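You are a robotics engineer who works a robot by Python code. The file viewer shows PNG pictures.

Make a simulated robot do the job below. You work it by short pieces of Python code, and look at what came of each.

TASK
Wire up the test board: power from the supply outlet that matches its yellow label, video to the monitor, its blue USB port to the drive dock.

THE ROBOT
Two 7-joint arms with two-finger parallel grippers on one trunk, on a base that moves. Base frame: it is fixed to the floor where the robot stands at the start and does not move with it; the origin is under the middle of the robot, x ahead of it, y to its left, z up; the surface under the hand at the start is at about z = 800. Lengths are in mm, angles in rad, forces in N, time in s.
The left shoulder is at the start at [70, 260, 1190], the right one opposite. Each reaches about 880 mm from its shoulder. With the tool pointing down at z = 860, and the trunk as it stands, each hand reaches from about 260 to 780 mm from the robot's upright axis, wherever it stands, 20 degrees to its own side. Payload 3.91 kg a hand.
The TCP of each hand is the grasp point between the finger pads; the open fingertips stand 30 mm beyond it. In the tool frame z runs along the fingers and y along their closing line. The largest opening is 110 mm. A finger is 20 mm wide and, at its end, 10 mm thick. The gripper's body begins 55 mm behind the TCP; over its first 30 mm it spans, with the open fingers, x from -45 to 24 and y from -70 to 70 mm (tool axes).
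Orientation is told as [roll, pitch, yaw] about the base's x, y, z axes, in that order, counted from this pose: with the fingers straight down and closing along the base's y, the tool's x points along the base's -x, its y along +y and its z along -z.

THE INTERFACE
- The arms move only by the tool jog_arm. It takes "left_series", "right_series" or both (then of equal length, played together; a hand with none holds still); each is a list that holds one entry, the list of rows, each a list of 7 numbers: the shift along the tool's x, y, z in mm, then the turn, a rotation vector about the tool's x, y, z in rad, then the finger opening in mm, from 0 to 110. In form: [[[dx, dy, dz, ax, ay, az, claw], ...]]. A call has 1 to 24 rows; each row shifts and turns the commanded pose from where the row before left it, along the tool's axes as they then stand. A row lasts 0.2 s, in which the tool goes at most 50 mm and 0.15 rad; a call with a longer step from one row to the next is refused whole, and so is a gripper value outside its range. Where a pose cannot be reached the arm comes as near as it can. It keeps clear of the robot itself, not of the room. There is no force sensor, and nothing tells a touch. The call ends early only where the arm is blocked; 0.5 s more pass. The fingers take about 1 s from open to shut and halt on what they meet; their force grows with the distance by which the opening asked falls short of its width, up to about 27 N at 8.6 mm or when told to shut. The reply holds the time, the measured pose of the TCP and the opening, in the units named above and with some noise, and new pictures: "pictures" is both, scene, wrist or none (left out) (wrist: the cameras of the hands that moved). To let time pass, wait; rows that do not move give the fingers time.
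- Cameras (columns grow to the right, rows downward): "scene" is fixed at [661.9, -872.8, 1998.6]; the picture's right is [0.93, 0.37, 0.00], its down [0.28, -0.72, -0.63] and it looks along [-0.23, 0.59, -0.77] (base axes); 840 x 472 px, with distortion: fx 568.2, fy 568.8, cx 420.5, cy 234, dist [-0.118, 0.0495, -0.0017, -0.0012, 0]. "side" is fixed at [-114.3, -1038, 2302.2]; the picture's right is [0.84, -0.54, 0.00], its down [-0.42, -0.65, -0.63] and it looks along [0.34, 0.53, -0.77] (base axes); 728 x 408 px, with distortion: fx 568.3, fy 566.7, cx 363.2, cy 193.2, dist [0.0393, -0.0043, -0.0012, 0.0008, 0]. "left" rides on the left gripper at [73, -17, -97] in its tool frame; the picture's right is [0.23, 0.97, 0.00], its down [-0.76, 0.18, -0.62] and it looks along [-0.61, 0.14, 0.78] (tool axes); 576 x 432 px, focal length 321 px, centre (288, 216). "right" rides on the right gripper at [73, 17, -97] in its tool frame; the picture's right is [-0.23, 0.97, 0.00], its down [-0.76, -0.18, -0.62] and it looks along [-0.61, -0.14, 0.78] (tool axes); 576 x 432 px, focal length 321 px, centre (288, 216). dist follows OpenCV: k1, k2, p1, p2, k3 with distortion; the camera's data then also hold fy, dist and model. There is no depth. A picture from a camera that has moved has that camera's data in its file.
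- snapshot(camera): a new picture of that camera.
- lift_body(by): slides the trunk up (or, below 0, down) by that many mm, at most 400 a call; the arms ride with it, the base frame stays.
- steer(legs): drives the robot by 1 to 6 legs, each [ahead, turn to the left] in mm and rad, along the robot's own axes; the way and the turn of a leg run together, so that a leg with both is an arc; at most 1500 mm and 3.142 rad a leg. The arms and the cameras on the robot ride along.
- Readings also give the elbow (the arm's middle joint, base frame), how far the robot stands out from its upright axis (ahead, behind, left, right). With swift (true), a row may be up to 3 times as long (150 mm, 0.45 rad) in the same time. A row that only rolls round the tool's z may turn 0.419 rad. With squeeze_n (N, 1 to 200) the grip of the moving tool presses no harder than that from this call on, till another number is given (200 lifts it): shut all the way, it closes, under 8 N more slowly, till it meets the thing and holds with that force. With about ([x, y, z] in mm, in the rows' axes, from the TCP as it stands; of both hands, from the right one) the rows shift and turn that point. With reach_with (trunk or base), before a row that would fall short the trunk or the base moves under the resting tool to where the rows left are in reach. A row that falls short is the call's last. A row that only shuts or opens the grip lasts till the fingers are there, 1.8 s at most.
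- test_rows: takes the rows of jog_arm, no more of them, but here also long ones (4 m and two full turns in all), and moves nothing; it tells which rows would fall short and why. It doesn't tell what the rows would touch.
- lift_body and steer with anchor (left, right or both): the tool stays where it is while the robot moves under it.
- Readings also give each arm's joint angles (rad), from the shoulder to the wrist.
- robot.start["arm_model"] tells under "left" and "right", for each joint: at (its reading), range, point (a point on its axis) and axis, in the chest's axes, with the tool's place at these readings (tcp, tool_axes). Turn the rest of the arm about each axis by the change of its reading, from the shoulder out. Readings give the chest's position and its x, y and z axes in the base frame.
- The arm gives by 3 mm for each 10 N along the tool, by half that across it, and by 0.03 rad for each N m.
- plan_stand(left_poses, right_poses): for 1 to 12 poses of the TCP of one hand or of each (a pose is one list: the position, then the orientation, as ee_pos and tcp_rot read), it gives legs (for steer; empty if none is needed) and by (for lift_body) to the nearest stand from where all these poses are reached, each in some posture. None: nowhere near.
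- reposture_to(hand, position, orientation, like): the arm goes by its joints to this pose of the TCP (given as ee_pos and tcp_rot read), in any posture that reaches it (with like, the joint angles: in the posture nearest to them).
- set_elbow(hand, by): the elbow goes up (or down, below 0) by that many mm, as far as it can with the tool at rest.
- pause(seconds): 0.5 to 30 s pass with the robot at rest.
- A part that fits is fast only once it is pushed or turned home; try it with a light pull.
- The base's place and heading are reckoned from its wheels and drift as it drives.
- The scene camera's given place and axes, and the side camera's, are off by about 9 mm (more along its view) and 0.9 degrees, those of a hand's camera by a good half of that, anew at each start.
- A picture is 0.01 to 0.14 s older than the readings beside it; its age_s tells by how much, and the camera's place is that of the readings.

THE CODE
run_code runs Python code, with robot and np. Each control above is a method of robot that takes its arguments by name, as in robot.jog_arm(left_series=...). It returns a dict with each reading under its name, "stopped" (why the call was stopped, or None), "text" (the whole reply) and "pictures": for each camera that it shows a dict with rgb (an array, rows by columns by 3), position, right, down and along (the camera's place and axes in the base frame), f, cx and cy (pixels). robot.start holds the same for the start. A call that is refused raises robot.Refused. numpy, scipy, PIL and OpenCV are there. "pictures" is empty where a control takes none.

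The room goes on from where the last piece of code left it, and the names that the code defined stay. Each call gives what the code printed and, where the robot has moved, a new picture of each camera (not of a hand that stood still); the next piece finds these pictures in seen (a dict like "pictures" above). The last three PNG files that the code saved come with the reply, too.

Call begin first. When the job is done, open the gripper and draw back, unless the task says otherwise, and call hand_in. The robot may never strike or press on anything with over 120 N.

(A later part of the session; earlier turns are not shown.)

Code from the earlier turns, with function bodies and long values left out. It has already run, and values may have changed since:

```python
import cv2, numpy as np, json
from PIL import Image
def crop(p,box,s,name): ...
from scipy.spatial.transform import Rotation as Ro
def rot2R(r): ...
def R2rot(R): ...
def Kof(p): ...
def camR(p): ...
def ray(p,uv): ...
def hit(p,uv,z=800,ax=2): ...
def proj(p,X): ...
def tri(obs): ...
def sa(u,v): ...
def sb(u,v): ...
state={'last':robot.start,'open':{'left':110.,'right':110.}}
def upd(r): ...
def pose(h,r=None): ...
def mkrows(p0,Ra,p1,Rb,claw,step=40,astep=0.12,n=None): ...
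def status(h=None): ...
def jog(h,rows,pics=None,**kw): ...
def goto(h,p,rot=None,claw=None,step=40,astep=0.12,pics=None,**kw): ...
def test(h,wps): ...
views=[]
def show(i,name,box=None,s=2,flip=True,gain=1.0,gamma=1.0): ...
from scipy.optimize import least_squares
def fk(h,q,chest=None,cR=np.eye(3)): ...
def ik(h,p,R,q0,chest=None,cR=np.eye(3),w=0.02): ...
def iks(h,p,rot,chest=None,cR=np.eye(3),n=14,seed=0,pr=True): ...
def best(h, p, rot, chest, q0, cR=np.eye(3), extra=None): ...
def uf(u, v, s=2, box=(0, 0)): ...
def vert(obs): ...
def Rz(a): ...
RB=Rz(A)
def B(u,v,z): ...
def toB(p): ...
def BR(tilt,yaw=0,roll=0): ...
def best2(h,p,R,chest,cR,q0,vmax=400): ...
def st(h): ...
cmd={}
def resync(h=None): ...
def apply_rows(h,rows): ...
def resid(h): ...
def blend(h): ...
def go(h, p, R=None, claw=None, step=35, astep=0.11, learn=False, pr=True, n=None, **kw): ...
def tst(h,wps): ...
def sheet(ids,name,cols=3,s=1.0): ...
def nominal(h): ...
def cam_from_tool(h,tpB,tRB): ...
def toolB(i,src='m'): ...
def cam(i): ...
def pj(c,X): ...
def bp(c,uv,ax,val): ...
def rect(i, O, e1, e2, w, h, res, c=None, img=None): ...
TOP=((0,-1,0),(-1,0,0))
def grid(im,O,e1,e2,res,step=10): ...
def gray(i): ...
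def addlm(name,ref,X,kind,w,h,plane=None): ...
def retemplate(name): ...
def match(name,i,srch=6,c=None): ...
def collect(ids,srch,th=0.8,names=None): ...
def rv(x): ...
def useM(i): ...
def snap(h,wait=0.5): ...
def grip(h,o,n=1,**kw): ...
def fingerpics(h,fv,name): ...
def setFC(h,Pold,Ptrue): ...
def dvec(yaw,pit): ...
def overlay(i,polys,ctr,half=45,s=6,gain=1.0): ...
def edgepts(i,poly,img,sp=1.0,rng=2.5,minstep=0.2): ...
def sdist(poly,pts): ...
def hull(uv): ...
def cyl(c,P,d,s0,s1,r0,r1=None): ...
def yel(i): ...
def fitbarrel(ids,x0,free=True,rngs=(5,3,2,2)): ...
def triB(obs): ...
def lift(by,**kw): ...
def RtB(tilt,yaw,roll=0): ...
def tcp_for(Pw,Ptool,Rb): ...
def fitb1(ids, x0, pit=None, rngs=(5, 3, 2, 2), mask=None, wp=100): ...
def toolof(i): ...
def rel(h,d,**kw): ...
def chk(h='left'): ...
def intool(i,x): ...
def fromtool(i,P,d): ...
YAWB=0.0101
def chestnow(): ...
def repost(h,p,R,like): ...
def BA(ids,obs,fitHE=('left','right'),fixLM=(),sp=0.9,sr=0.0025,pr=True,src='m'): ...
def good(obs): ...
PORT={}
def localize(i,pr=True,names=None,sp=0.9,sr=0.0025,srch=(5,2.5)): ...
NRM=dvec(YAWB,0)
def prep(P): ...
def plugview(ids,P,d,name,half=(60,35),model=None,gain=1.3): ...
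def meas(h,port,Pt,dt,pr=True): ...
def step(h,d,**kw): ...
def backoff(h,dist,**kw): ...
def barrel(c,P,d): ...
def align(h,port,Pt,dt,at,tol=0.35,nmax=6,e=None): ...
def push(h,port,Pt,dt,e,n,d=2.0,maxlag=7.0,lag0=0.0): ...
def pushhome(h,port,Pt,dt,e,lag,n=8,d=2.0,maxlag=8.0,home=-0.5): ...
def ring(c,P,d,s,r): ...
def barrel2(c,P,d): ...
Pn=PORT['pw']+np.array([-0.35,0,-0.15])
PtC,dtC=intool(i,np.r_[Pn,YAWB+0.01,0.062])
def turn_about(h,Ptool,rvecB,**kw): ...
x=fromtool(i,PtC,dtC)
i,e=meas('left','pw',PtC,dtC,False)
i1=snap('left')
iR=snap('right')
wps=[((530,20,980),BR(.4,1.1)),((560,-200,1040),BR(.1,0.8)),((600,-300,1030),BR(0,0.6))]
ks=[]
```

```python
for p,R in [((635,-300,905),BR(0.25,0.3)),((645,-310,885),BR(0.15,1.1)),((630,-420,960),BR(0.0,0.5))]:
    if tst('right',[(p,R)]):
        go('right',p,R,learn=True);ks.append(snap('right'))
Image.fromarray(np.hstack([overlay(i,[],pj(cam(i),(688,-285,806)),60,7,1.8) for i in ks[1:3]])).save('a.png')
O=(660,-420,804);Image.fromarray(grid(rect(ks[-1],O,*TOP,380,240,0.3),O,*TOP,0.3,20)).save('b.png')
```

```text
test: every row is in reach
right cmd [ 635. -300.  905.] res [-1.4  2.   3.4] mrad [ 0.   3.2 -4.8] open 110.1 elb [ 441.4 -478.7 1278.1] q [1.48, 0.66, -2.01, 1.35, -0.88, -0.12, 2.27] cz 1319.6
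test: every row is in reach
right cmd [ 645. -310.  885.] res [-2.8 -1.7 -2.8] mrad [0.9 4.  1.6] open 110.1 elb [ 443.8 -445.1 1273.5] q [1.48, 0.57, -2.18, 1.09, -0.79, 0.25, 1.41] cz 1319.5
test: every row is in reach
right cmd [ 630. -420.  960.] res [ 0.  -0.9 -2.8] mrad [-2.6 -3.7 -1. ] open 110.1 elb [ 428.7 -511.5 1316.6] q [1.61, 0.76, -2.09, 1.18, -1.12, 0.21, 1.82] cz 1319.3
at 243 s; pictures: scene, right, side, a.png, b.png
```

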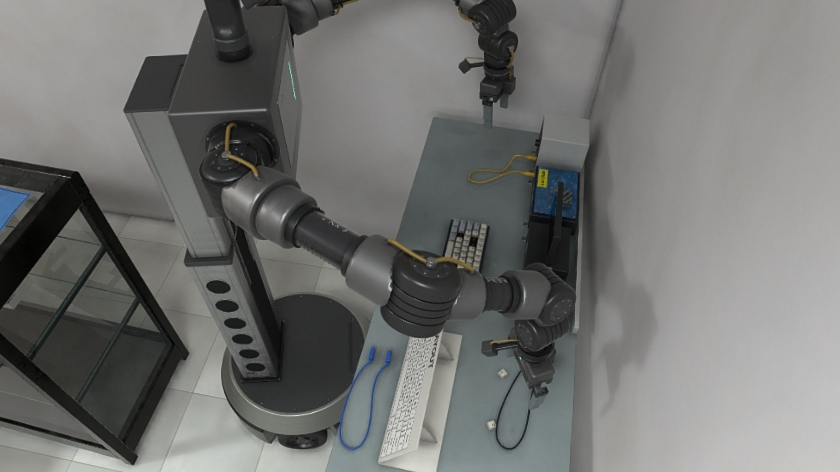

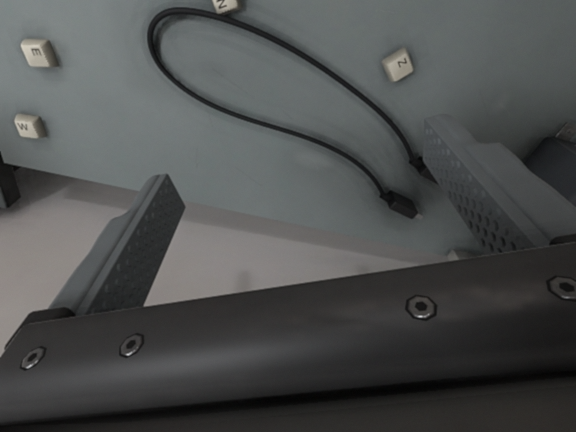

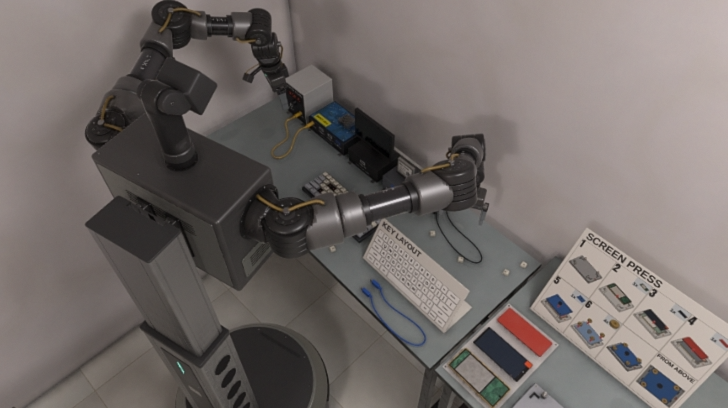

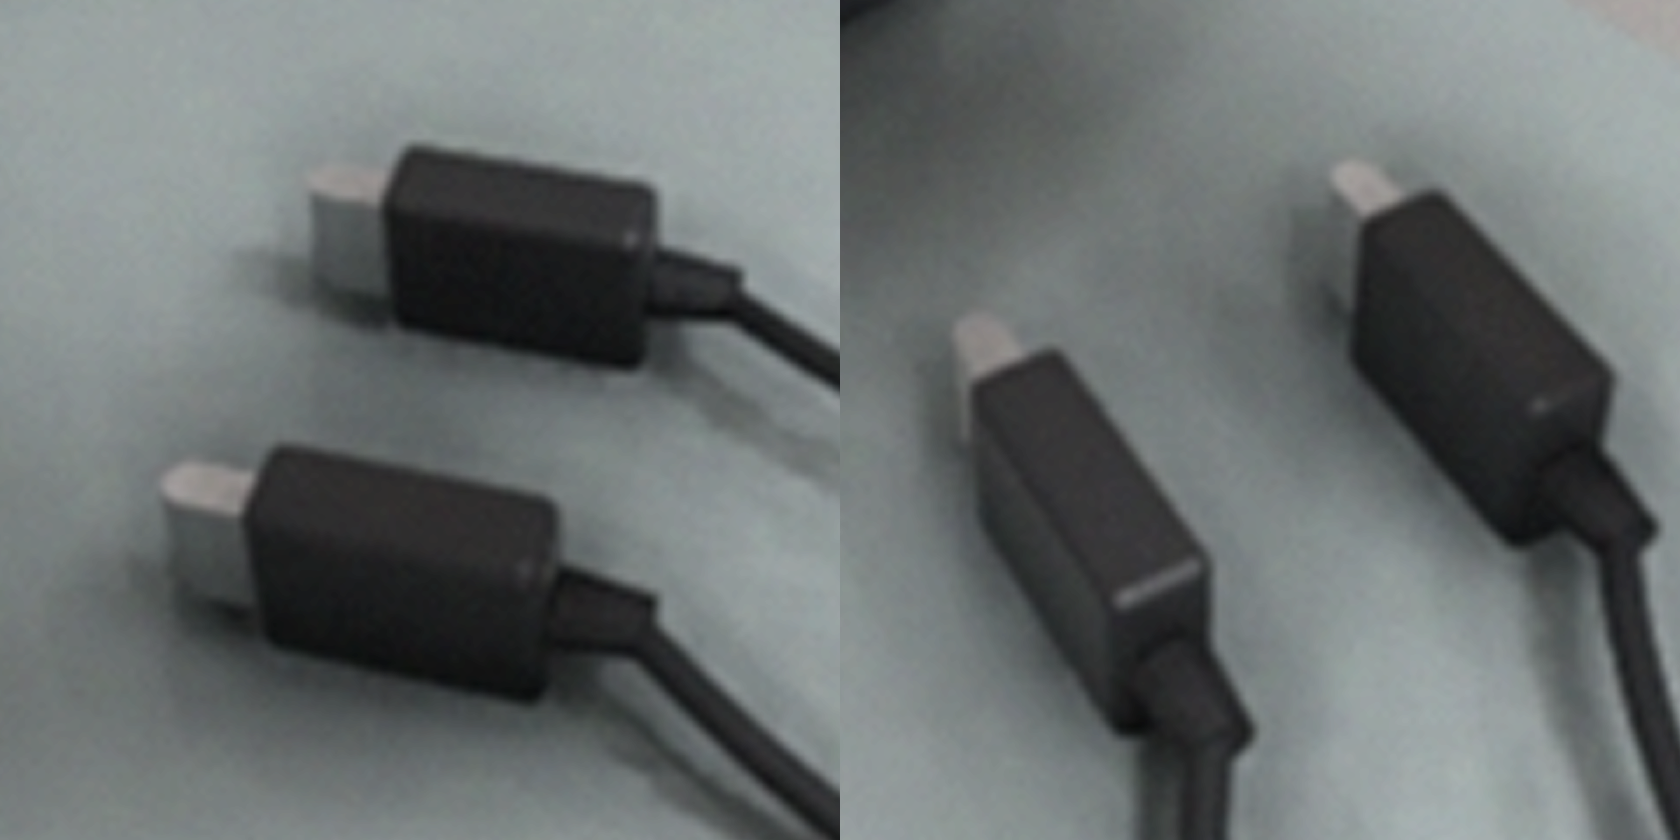

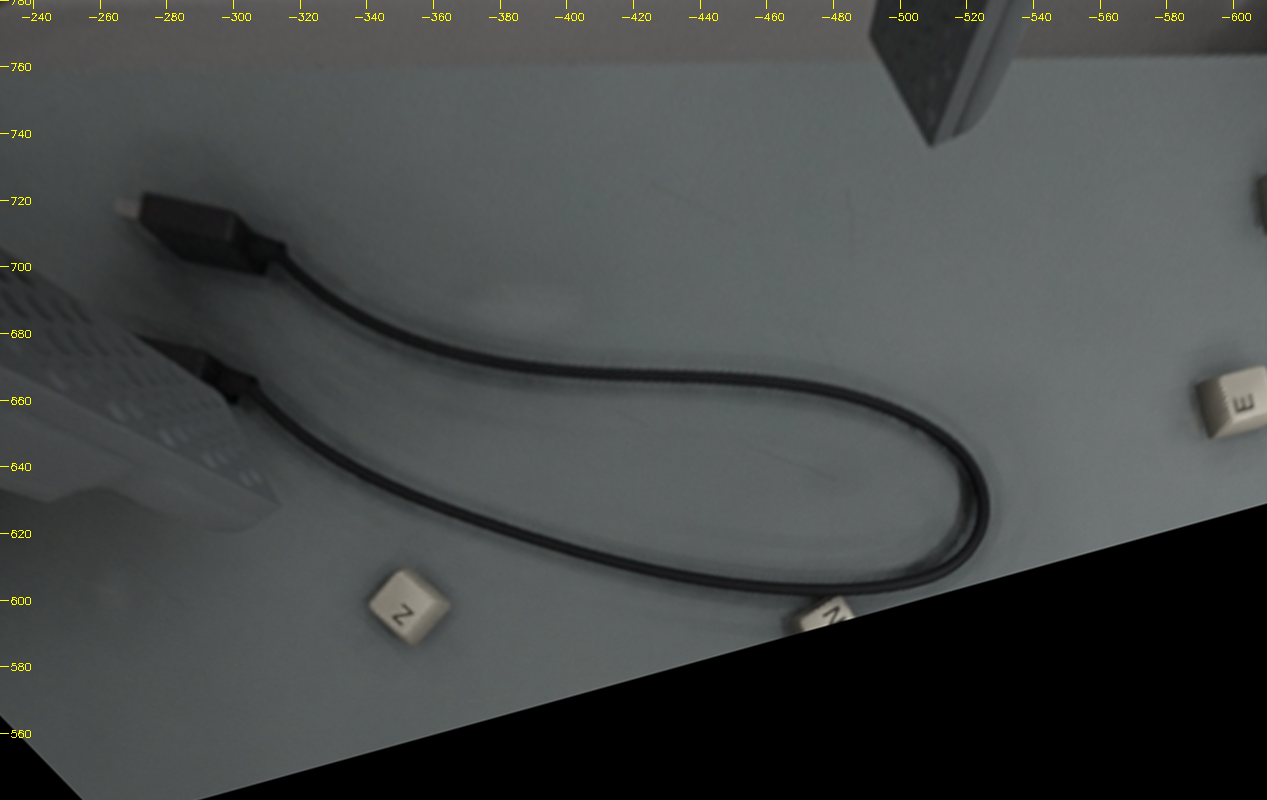

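```python
SPH=np.array([[np.cos(a)*np.cos(b),np.sin(a)*np.cos(b),np.sin(b)] for a in np.arange(8)*np.pi/4 for b in (-np.pi/4,0,np.pi/4)]+[[0,0,1],[0,0,-1]])
def PR(yaw,pit,roll): return Ro.from_euler('xyz',[roll,-pit,yaw]).as_matrix()   # columns: axis, wide, thin
def boxpts(s0,s1,W,T,r=0):
    c=np.array([[x,y,z] for x in (s0+r,s1-r) for y in (-W/2+r,W/2-r) for z in (-T/2+r,T/2-r)])
    return c if r==0 else (c[:,None]+r*SPH[None]).reshape(-1,3)
def boxsil(c,P,R,dims,r=1.2): return hull(pj(c,P+boxpts(-dims[0],0,dims[1],dims[2],r)@R.T))
def boxmodel(c,P,R,dims,shell):
    out=[(boxsil(c,P,R,dims),(255,0,0)),(hull(pj(c,P+boxpts(0,shell[0],shell[1],shell[2])@R.T)),(0,255,0))]
    q=np.array([[-dims[0],y*dims[1]/2,z*dims[2]/2] for y,z in ((1,1),(1,-1),(-1,-1),(-1,1))])
    return out+[(pj(c,P+q@R.T),(0,255,255))]
def dark(i): return -views[i]['rgb'].astype(np.float32).mean(2)/60
def blue(i):
    im=views[i]['rgb'].astype(np.float32);return (im[...,2]-im[...,0])/80
def fitbox(ids,x0,dims,feat,fitdims=False,free=0.05,rngs=(5,3,2,1.5,1.5),pri=None,minstep=0.35,mask=None):
    n=len(ids);x=np.r_[x0[:6],dims,np.zeros(3*n)].astype(float);d0=np.array(dims,float);im=[feat(i) for i in ids];a0=np.array(x0[3:6],float)
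    pri=np.array([1,1,1.]) if pri is None else np.array(pri,float)
    def model(x,k): return boxsil(cam(ids[k]),x[:3]+x[9+3*k:12+3*k],PR(*x[3:6]),x[6:9])
    for rng in rngs:
        E=[edgepts(i,model(x,k),im[k],rng=rng,minstep=minstep) for k,i in enumerate(ids)]
        if mask: E=[e[mask(i,e)] for i,e in zip(ids,E)]
        def f(x): return np.concatenate([sdist(model(x,k),E[k]) for k in range(n) if len(E[k])]+[x[9:]/free*.7,(x[6:9]-d0)*(.1 if fitdims else 30),(x[3:6]-a0)*pri])
        s=least_squares(f,x,loss='soft_l1',f_scale=0.2);x=s.x
    return x,np.median(np.abs(s.fun)),[len(e) for e in E]
def boxview(ids,x,shell,half=40,s=6,gain=1.8):
    return np.hstack([overlay(i,boxmodel(cam(i),x[:3]+(x[9+3*k:12+3*k] if len(x)>9 else 0),PR(*x[3:6]),x[6:9],shell),pj(cam(i),x[:3]-10*PR(*x[3:6])[:,0]),half,s,gain) for k,i in enumerate(ids)])
SHV=(9,14,4.6)
with np.printoptions(precision=3):
    k1,e,n=fitbox(ks[:3],[668,-272.5,810,1.41,0,np.pi/2],(28,20,10),dark,True,1.0);print(k1,e,n)
    k2,e,n=fitbox(ks[:4],[708,-281,810,1.38,0,np.pi/2],(28,20,10),dark,True,1.0);print(k2,e,n)
Image.fromarray(np.vstack([boxview(ks[:3],k1,SHV),boxview(ks[:3],k2,SHV)])).save('a.png')
```

```text
[ 668.936 -272.987  808.695    1.359   -0.005    1.604   27.509   19.885    9.206   -0.132    0.137   -0.06     0.577    0.082    0.994   -0.155
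   -0.288   -0.329] 0.03790574326777829 [66, 103, 90]
[ 708.312 -281.65   808.876    1.355   -0.006    1.58    27.306   20.074    9.269   -0.167    0.315   -0.15     0.112    0.074    1.263   -0.365
   -0.506   -0.28     0.705   -0.035    0.055] 0.03861179109964041 [68, 103, 114, 54]
at 243 s; pictures: a.png
```

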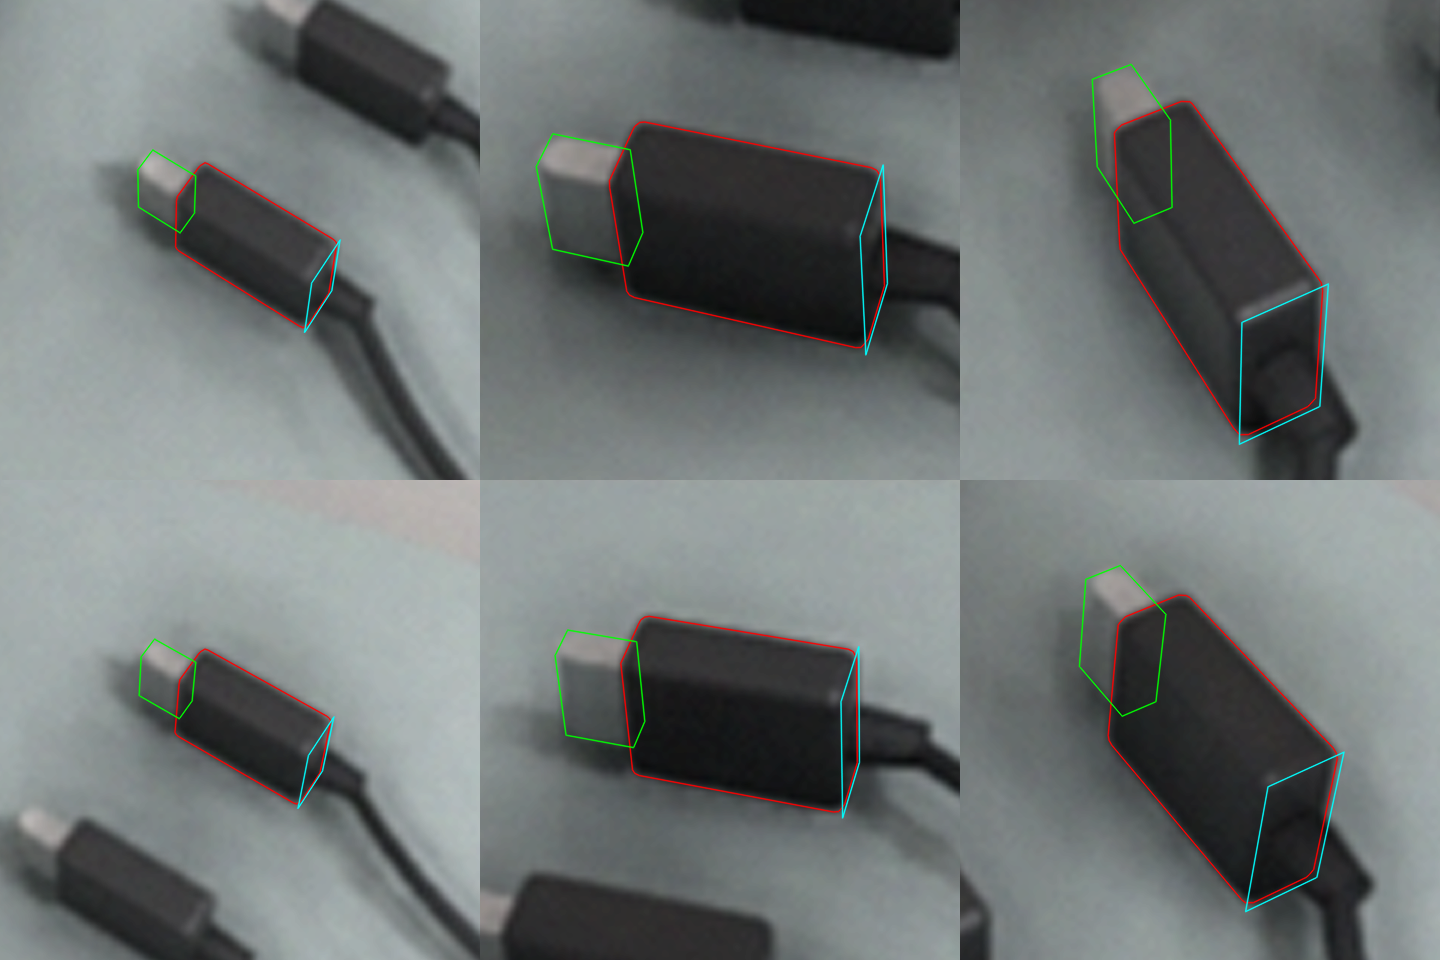

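```python
DV=(27.6,20,9.3)
ax1=dvec(k1[3],0);C1=k1[:3]-14*ax1;C1[2]=809.5
RG=BR(0.1,k1[3]);TG=tcp_for(C1,(0,0,25),RG);print(TG)
if tst('right',[(TG+[0,0,70],RG),(TG,RG)]):
    go('right',TG+[0,0,70],RG,claw=28,learn=True)
    go('right',TG+[0,0,22],RG,step=15,learn=True)
    i=snap('right');x,e,n=fitbox([i],k1,DV,dark,pri=(1,30,30));tp,tR=toolof(i)
    d=x[:3]-14*ax1-(tp+tR@[0,0,25])
    with np.printoptions(precision=3): print(x[:6],e,n,d)
    Image.fromarray(boxview([i],x,SHV,70,6)).save('a.png')
```

```text
[ 665.5 -289.1  834.4]
test: every row is in reach
right cmd [ 665.5 -289.1  904.4] res [ 0.5 -2.   1.3] mrad [-1.7  1.4 -2.9] open 27.9 elb [ 456.7 -397.  1276.2] q [1.5, 0.44, -2.21, 0.89, -0.89, 0.4, 1.12] cz 1319.3
right cmd [ 665.5 -289.1  856.4] res [-0.2  1.   0.2] mrad [-1.5  2.4 -2.8] open 27.9 elb [ 449.8 -375.  1233.8] q [1.39, 0.38, -2.23, 0.73, -0.83, 0.43, 1.09] cz 1319.3
[ 669.857 -272.483  809.549    1.358   -0.01     1.58 ] 0.03722614317126727 [107] [  1.438  -0.429 -22.271]
at 247 s; pictures: scene, right, side, a.png
```

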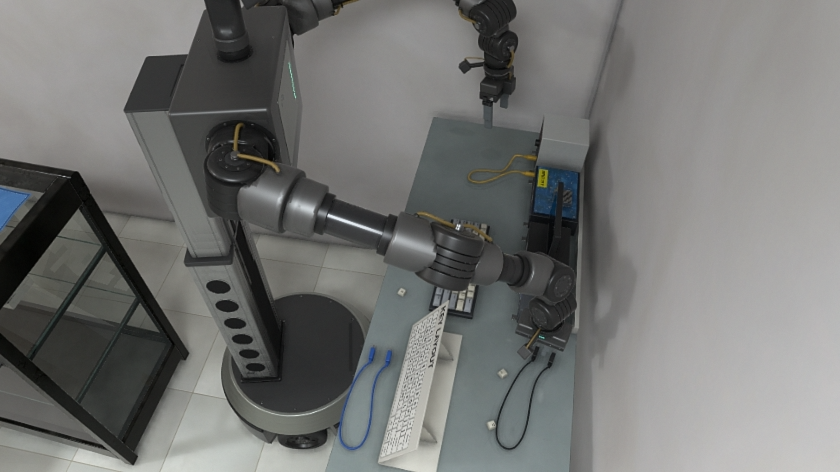

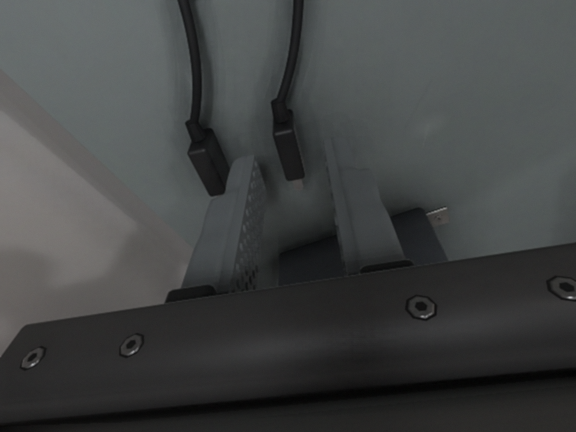

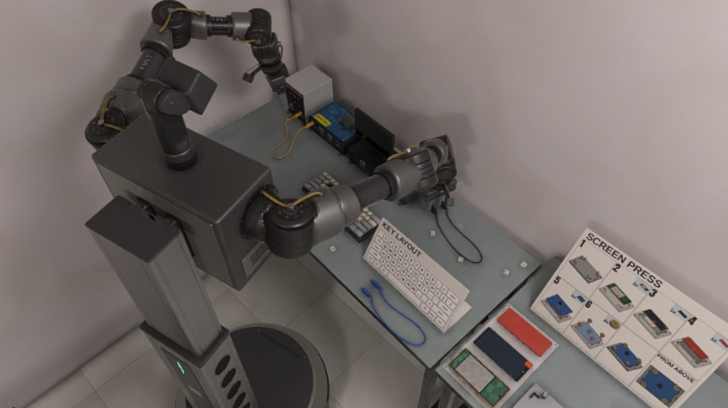

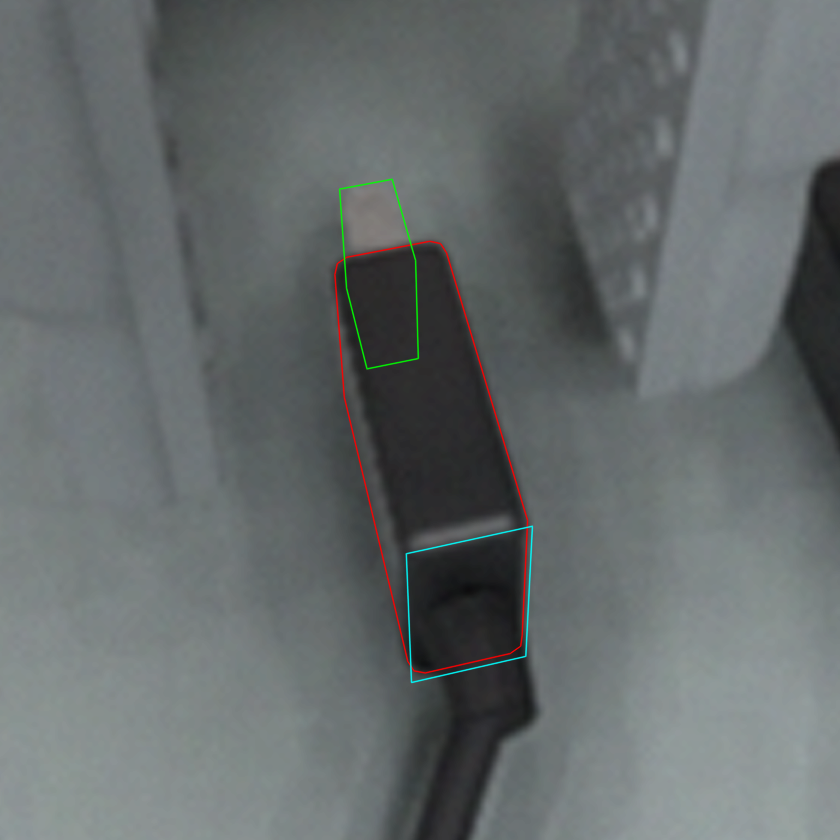

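```python
sc0=robot.snapshot(camera='scene')['pictures']['scene']['rgb']
def scene_cmp(box=(470,320,590,472),s=5,name='a.png',ref=None):
    im=robot.snapshot(camera='scene')['pictures']['scene']['rgb'];ref=robot.start['pictures']['scene']['rgb'] if ref is None else ref
    x0,y0,x1,y1=box
    Image.fromarray(cv2.resize(np.hstack([ref[y0:y1,x0:x1],im[y0:y1,x0:x1]]),None,fx=s,fy=s,interpolation=cv2.INTER_CUBIC)).save(name)
rel('right',d,step=8)
grip('right',0)
rel('right',[3,15,30],step=8)
rel('right',[-5,15,70],step=10)
scene_cmp()
```

```text
right cmd [ 666.9 -289.4  834.1] res [-1.4  1.1  0.9] mrad [-1.4  2.1 -2.5] open 27.9 elb [ 443.  -360.1 1212.7] q [1.33, 0.32, -2.26, 0.6, -0.79, 0.49, 1.07] cz 1319.3
right opening 8.7
right cmd [ 669.9 -274.4  864.1] res [ 0.1 -0.2 -1.2] mrad [-1.4  2.1 -2.5] open 8.7 elb [ 450.1 -360.1 1237.5] q [1.39, 0.33, -2.23, 0.67, -0.85, 0.46, 1.08] cz 1319.3
right cmd [ 664.9 -259.4  934.1] res [-0.8 -0.7 -0.4] mrad [-1.4  2.1 -2.5] open 8.7 elb [ 458.3 -386.8 1291.9] q [1.54, 0.41, -2.14, 0.91, -0.98, 0.36, 1.13] cz 1319.3
at 252 s; pictures: scene, right, side, a.png
```

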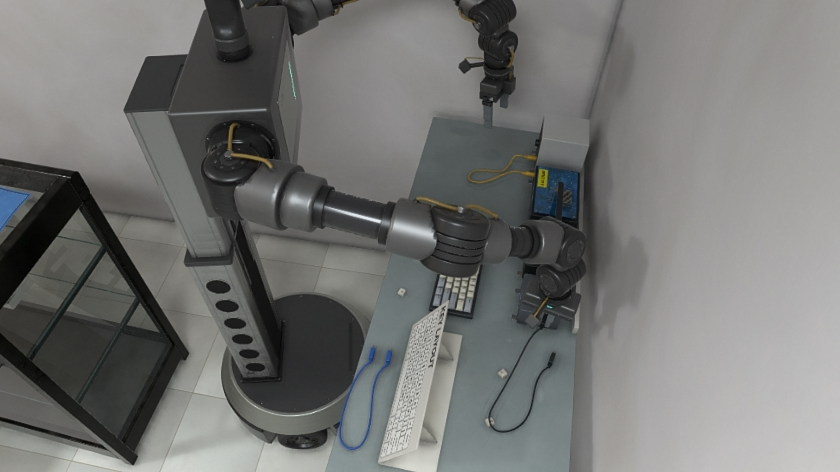

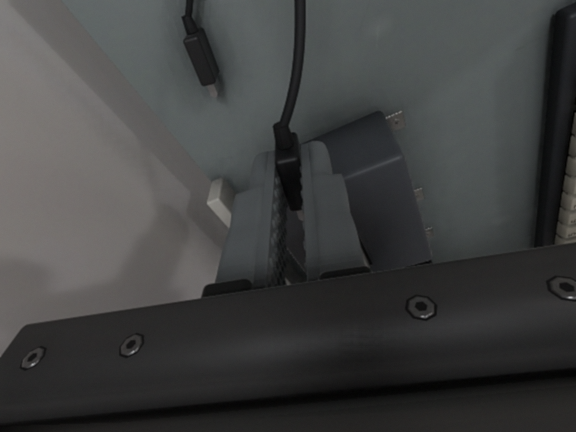

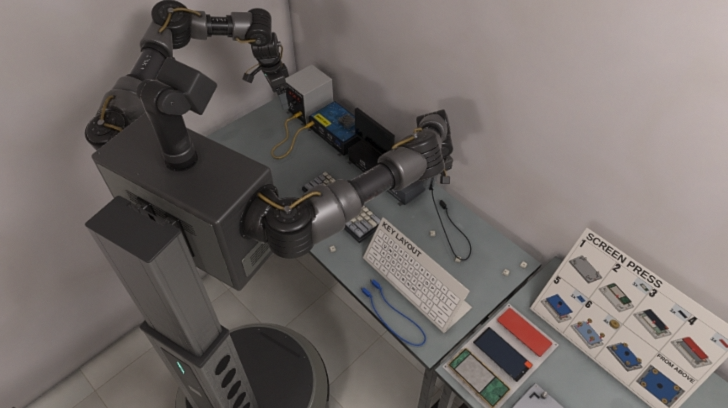

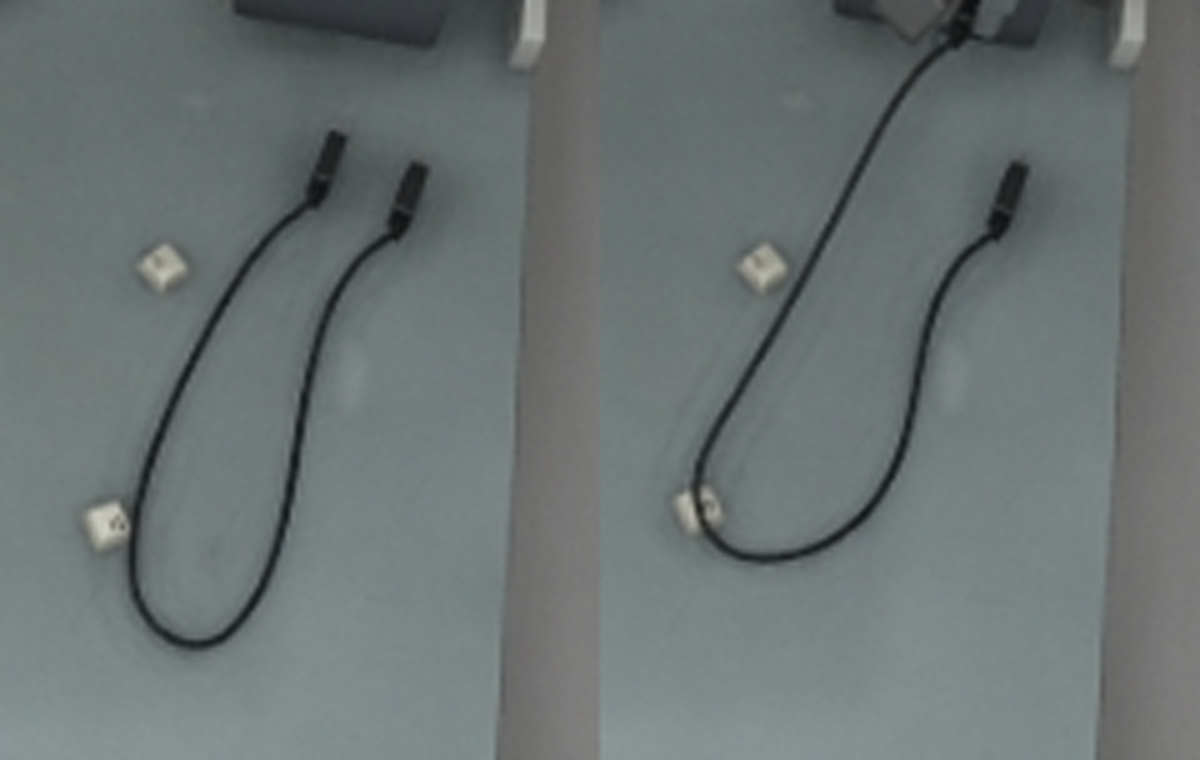

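```python
def both_cmp(name='a.png'):
    s1=robot.snapshot(camera='scene')['pictures']['scene']['rgb'];s2=robot.snapshot(camera='side')['pictures']['side']['rgb']
    r1=robot.start['pictures']['scene']['rgb'];r2=robot.start['pictures']['side']['rgb']
    z=lambda im,b:cv2.resize(np.ascontiguousarray(im[b[1]:b[3],b[0]:b[2]]),(540,600),interpolation=cv2.INTER_CUBIC)
    b1=(475,345,565,445);b2=(410,185,490,274)
    Image.fromarray(np.vstack([np.hstack([z(r1,b1),z(s1,b1)]),np.hstack([z(r2,b2),z(s2,b2)])])).save(name)
both_cmp('a.png')
rel('right',[0,0,45],step=8)
both_cmp('b.png')
```

```text
right cmd [ 664.9 -259.4  979.1] res [ 1.1  1.5 -0.4] mrad [-1.4  2.1 -2.5] open 8.7 elb [ 457.7 -392.9 1321.5] q [1.62, 0.43, -2.12, 0.97, -1.05, 0.37, 1.14] cz 1319.3
at 254 s; pictures: scene, right, side, a.png, b.png
```

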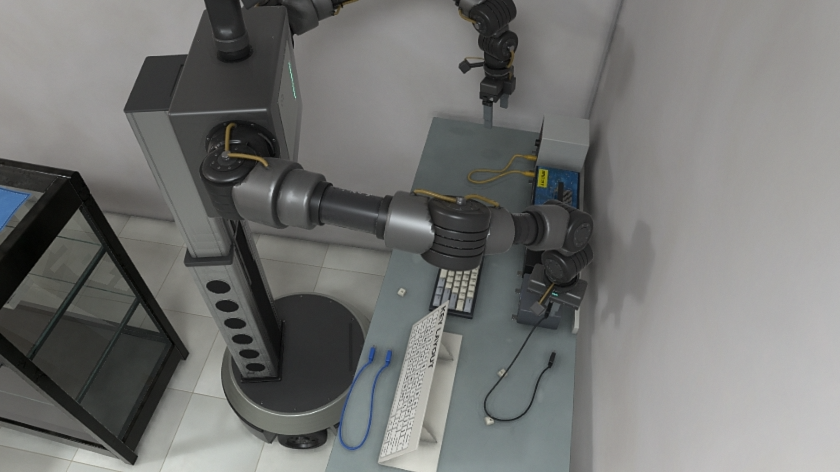

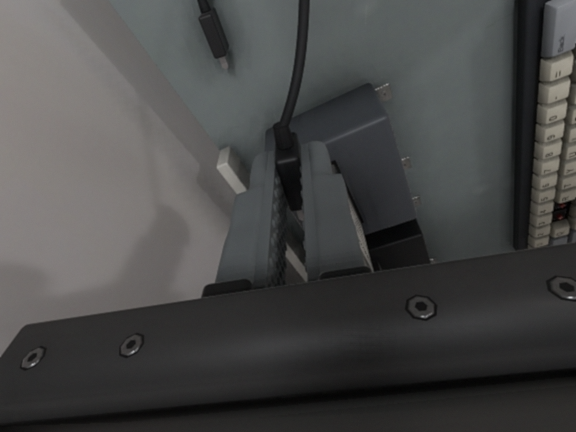

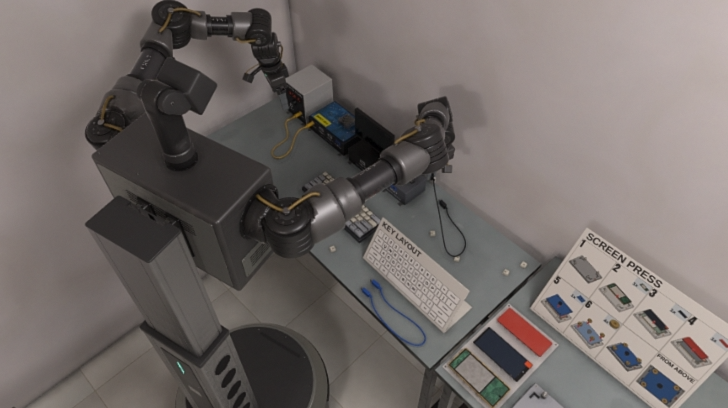

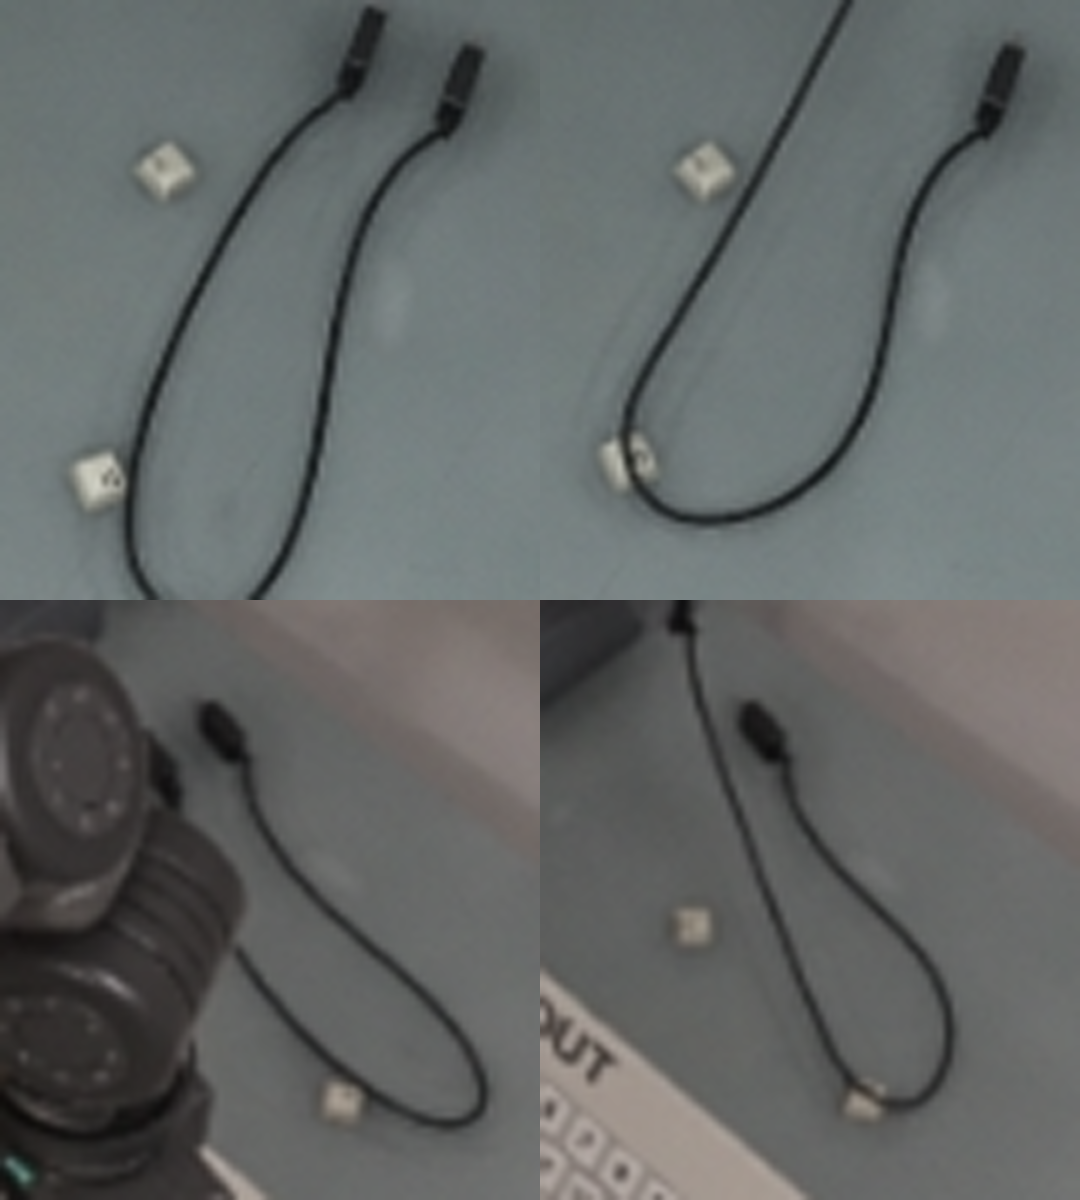

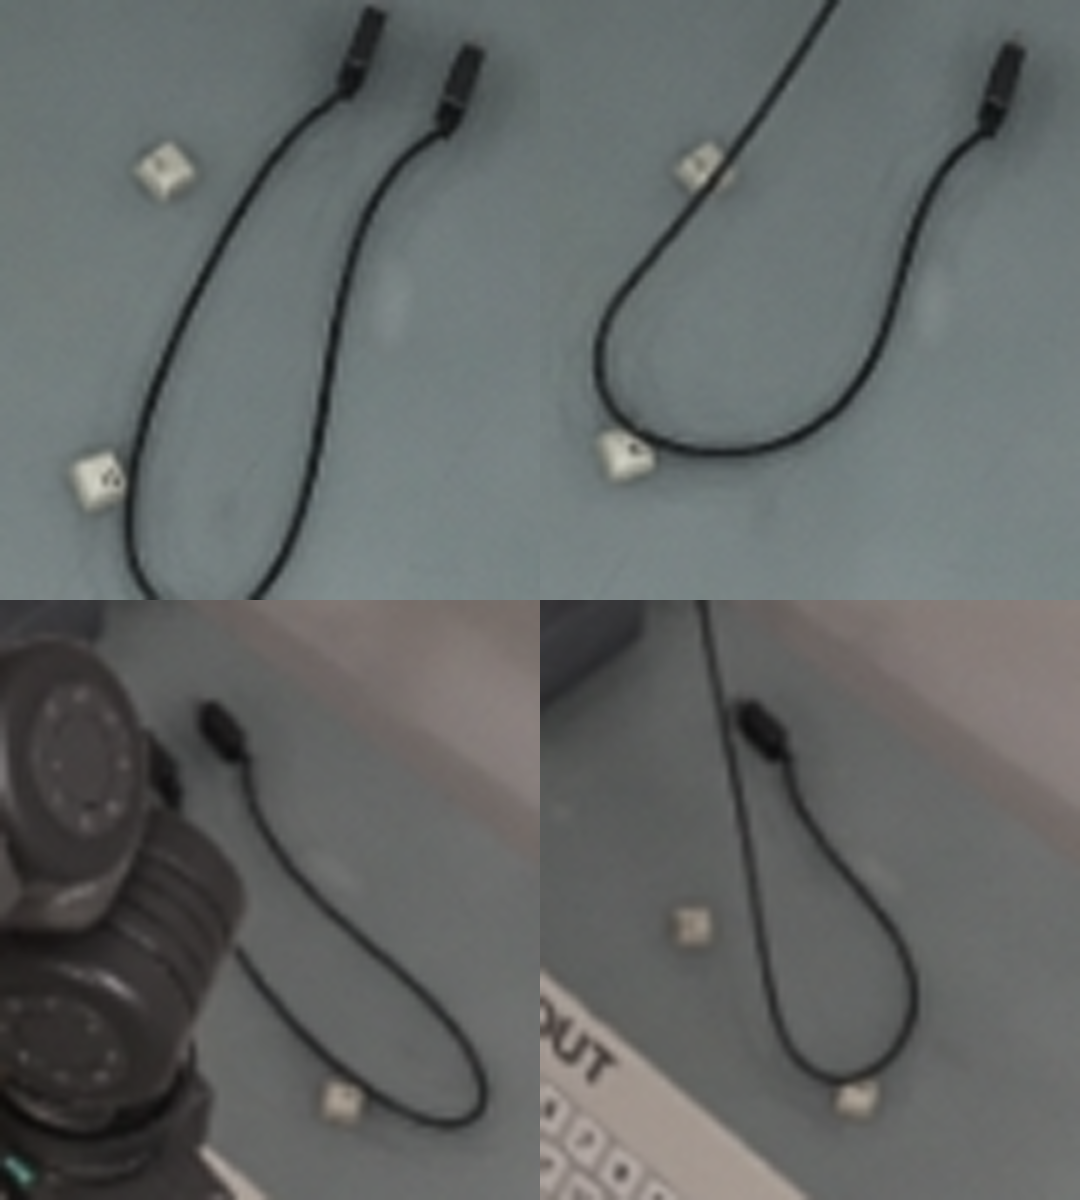

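```python
qn=np.array(state['last']['right_joint angles']);c0,cR=chestnow()
for cz in (1320,1425):
  for p,R in [((660,-270,1150),BR(.4,1.36)),((660,-260,1300),BR(.8,1.36)),((650,-260,1390),BR(.9,1.36)),((555,-230,1390),BR(.9,1.2)),((550,0,1390),BR(.9,1.0)),((520,130,1390),BR(.9,.8)),((430,150,1200),BR(.5,.7)),((400,170,1000),BR(.2,.6)),((500,190,840),BR(.1,.6)),((480,190,840),BR(.1,.6,-0.6)),((480,190,840),BR(.1,.6,0.6))]:
    q,e,mg,j,el=best2('right',B(*p),R,np.r_[c0[:2],cz],cR,qn)
    print(cz,p,'e%.1f m%.2f j%d'%(e,mg,j),el,np.round(q,2).tolist())
```

```text
1320 (660, -270, 1150) e0.0 m0.45 j5 [ 423.8 -492.9 1416.7] [1.94, 0.7, -2.06, 1.29, -1.02, 0.51, 1.22]
1320 (660, -260, 1300) e0.0 m0.45 j5 [ 394.4 -546.8 1430.3] [2.01, 0.85, -1.76, 1.3, -1.02, 0.64, 1.24]
1320 (650, -260, 1390) e0.0 m0.45 j5 [ 378.  -547.5 1468.2] [2.16, 0.84, -1.79, 1.24, -1.02, 0.76, 1.31]
1320 (555, -230, 1390) e0.0 m0.45 j5 [ 349.9 -599.8 1447.4] [2.16, 1.0, -1.57, 1.82, -1.01, 0.39, 1.8]
1320 (550, 0, 1390) e0.0 m0.45 j5 [ 412.5 -401.7 1498.5] [2.09, 0.43, -1.55, 1.66, -1.02, -0.02, 2.24]
1320 (520, 130, 1390) e0.0 m0.42 j2 [ 368.3 -253.1 1539. ] [2.2, 0.02, -1.7, 1.39, -1.02, -0.09, 2.56]
1320 (430, 150, 1200) e0.0 m0.17 j7 [ 364.6 -162.3 1466. ] [2.0, -0.22, -1.76, 1.4, -1.19, -0.01, 2.83]
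1320 (400, 170, 1000) e2.5 m0.00 j2 [ 346.9 -100.6 1273.2] [1.43, -0.4, -1.55, 0.87, -1.4, -0.31, 2.49]
1320 (500, 190, 840) e24.8 m0.00 j2 [ 302.4 -126.4 1127.6] [0.9, -0.4, -0.63, 0.45, -0.48, -1.07, 0.87]
1320 (480, 190, 840) e43.6 m0.00 j2 [ 274.8 -125.8 1100.3] [0.82, -0.4, -1.09, 0.66, -0.19, -1.43, 0.87]
1320 (480, 190, 840) e11.2 m0.00 j2 [ 318.3 -122.8 1153. ] [1.14, -0.4, -2.57, 0.23, -0.1, 0.79, 2.84]
1425 (660, -270, 1150) e0.0 m0.48 j5 [ 435.9 -495.  1442.8] [1.66, 0.72, -1.89, 1.24, -0.99, 0.34, 1.12]
1425 (660, -260, 1300) e0.0 m0.48 j5 [ 403.4 -560.7 1458.8] [1.7, 0.91, -1.56, 1.37, -0.98, 0.47, 1.16]
1425 (650, -260, 1390) e0.0 m0.47 j5 [ 390.4 -572.5 1493.5] [1.85, 0.94, -1.55, 1.4, -1.0, 0.56, 1.25]
1425 (555, -230, 1390) e0.0 m0.54 j5 [ 357.9 -616.8 1484.7] [1.85, 1.09, -1.48, 1.96, -0.92, 0.2, 1.73]
1425 (550, 0, 1390) e0.0 m0.48 j5 [ 443.5 -407.7 1523.7] [1.85, 0.48, -1.5, 1.8, -0.99, -0.26, 2.19]
1425 (520, 130, 1390) e0.0 m0.44 j7 [ 410.4 -251.7 1571.7] [1.98, 0.05, -1.67, 1.53, -1.02, -0.36, 2.56]
1425 (430, 150, 1200) e0.0 m0.18 j2 [ 389.7 -154.2 1479.9] [1.74, -0.22, -1.76, 1.39, -1.2, -0.27, 2.78]
1425 (400, 170, 1000) e3.0 m0.00 j2 [ 301.5 -121.4 1238. ] [0.93, -0.4, -0.87, 0.7, -1.14, -1.16, 1.72]
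1425 (500, 190, 840) e41.1 m0.00 j2 [ 279.1 -132.3 1202.2] [0.79, -0.4, -0.68, 0.33, -0.25, -0.83, 0.68]
1425 (480, 190, 840) e58.3 m0.00 j2 [ 257.  -130.1 1186.4] [0.75, -0.4, -1.18, 0.49, -0.13, -1.15, 0.9]
1425 (480, 190, 840) e33.5 m0.00 j3 [ 291.3 -136.8 1209. ] [0.97, -0.39, -2.57, 0.19, -0.07, 0.6, 2.74]
at 254 s; pictures: none, as the robot has not moved
```

```python
wps=[((668,-268,1070),BR(.3,1.36)),((668,-268,1160),BR(.5,1.36))]
if tst('right',wps):
    go('right',*wps[0],step=10,astep=0.05);both_cmp('a.png')
    go('right',*wps[1],step=10,astep=0.05);both_cmp('b.png')
```

```text
test: every row is in reach
right cmd [ 668. -268. 1070.] res [-0.9 -0.5  0. ] mrad [1.6 7.5 4.4] open 8.7 elb [ 443.7 -466.  1369.7] q [1.75, 0.62, -1.98, 1.16, -1.07, 0.4, 1.12] cz 1319.3
right cmd [ 668. -268. 1160.] res [ 0.1  0.2 -0.9] mrad [-1.2 -0.7  2.5] open 8.7 elb [ 422.2 -507.  1394.2] q [1.87, 0.75, -1.9, 1.26, -1.05, 0.49, 1.15] cz 1318.2
at 259 s; pictures: scene, right, side, a.png, b.png
```

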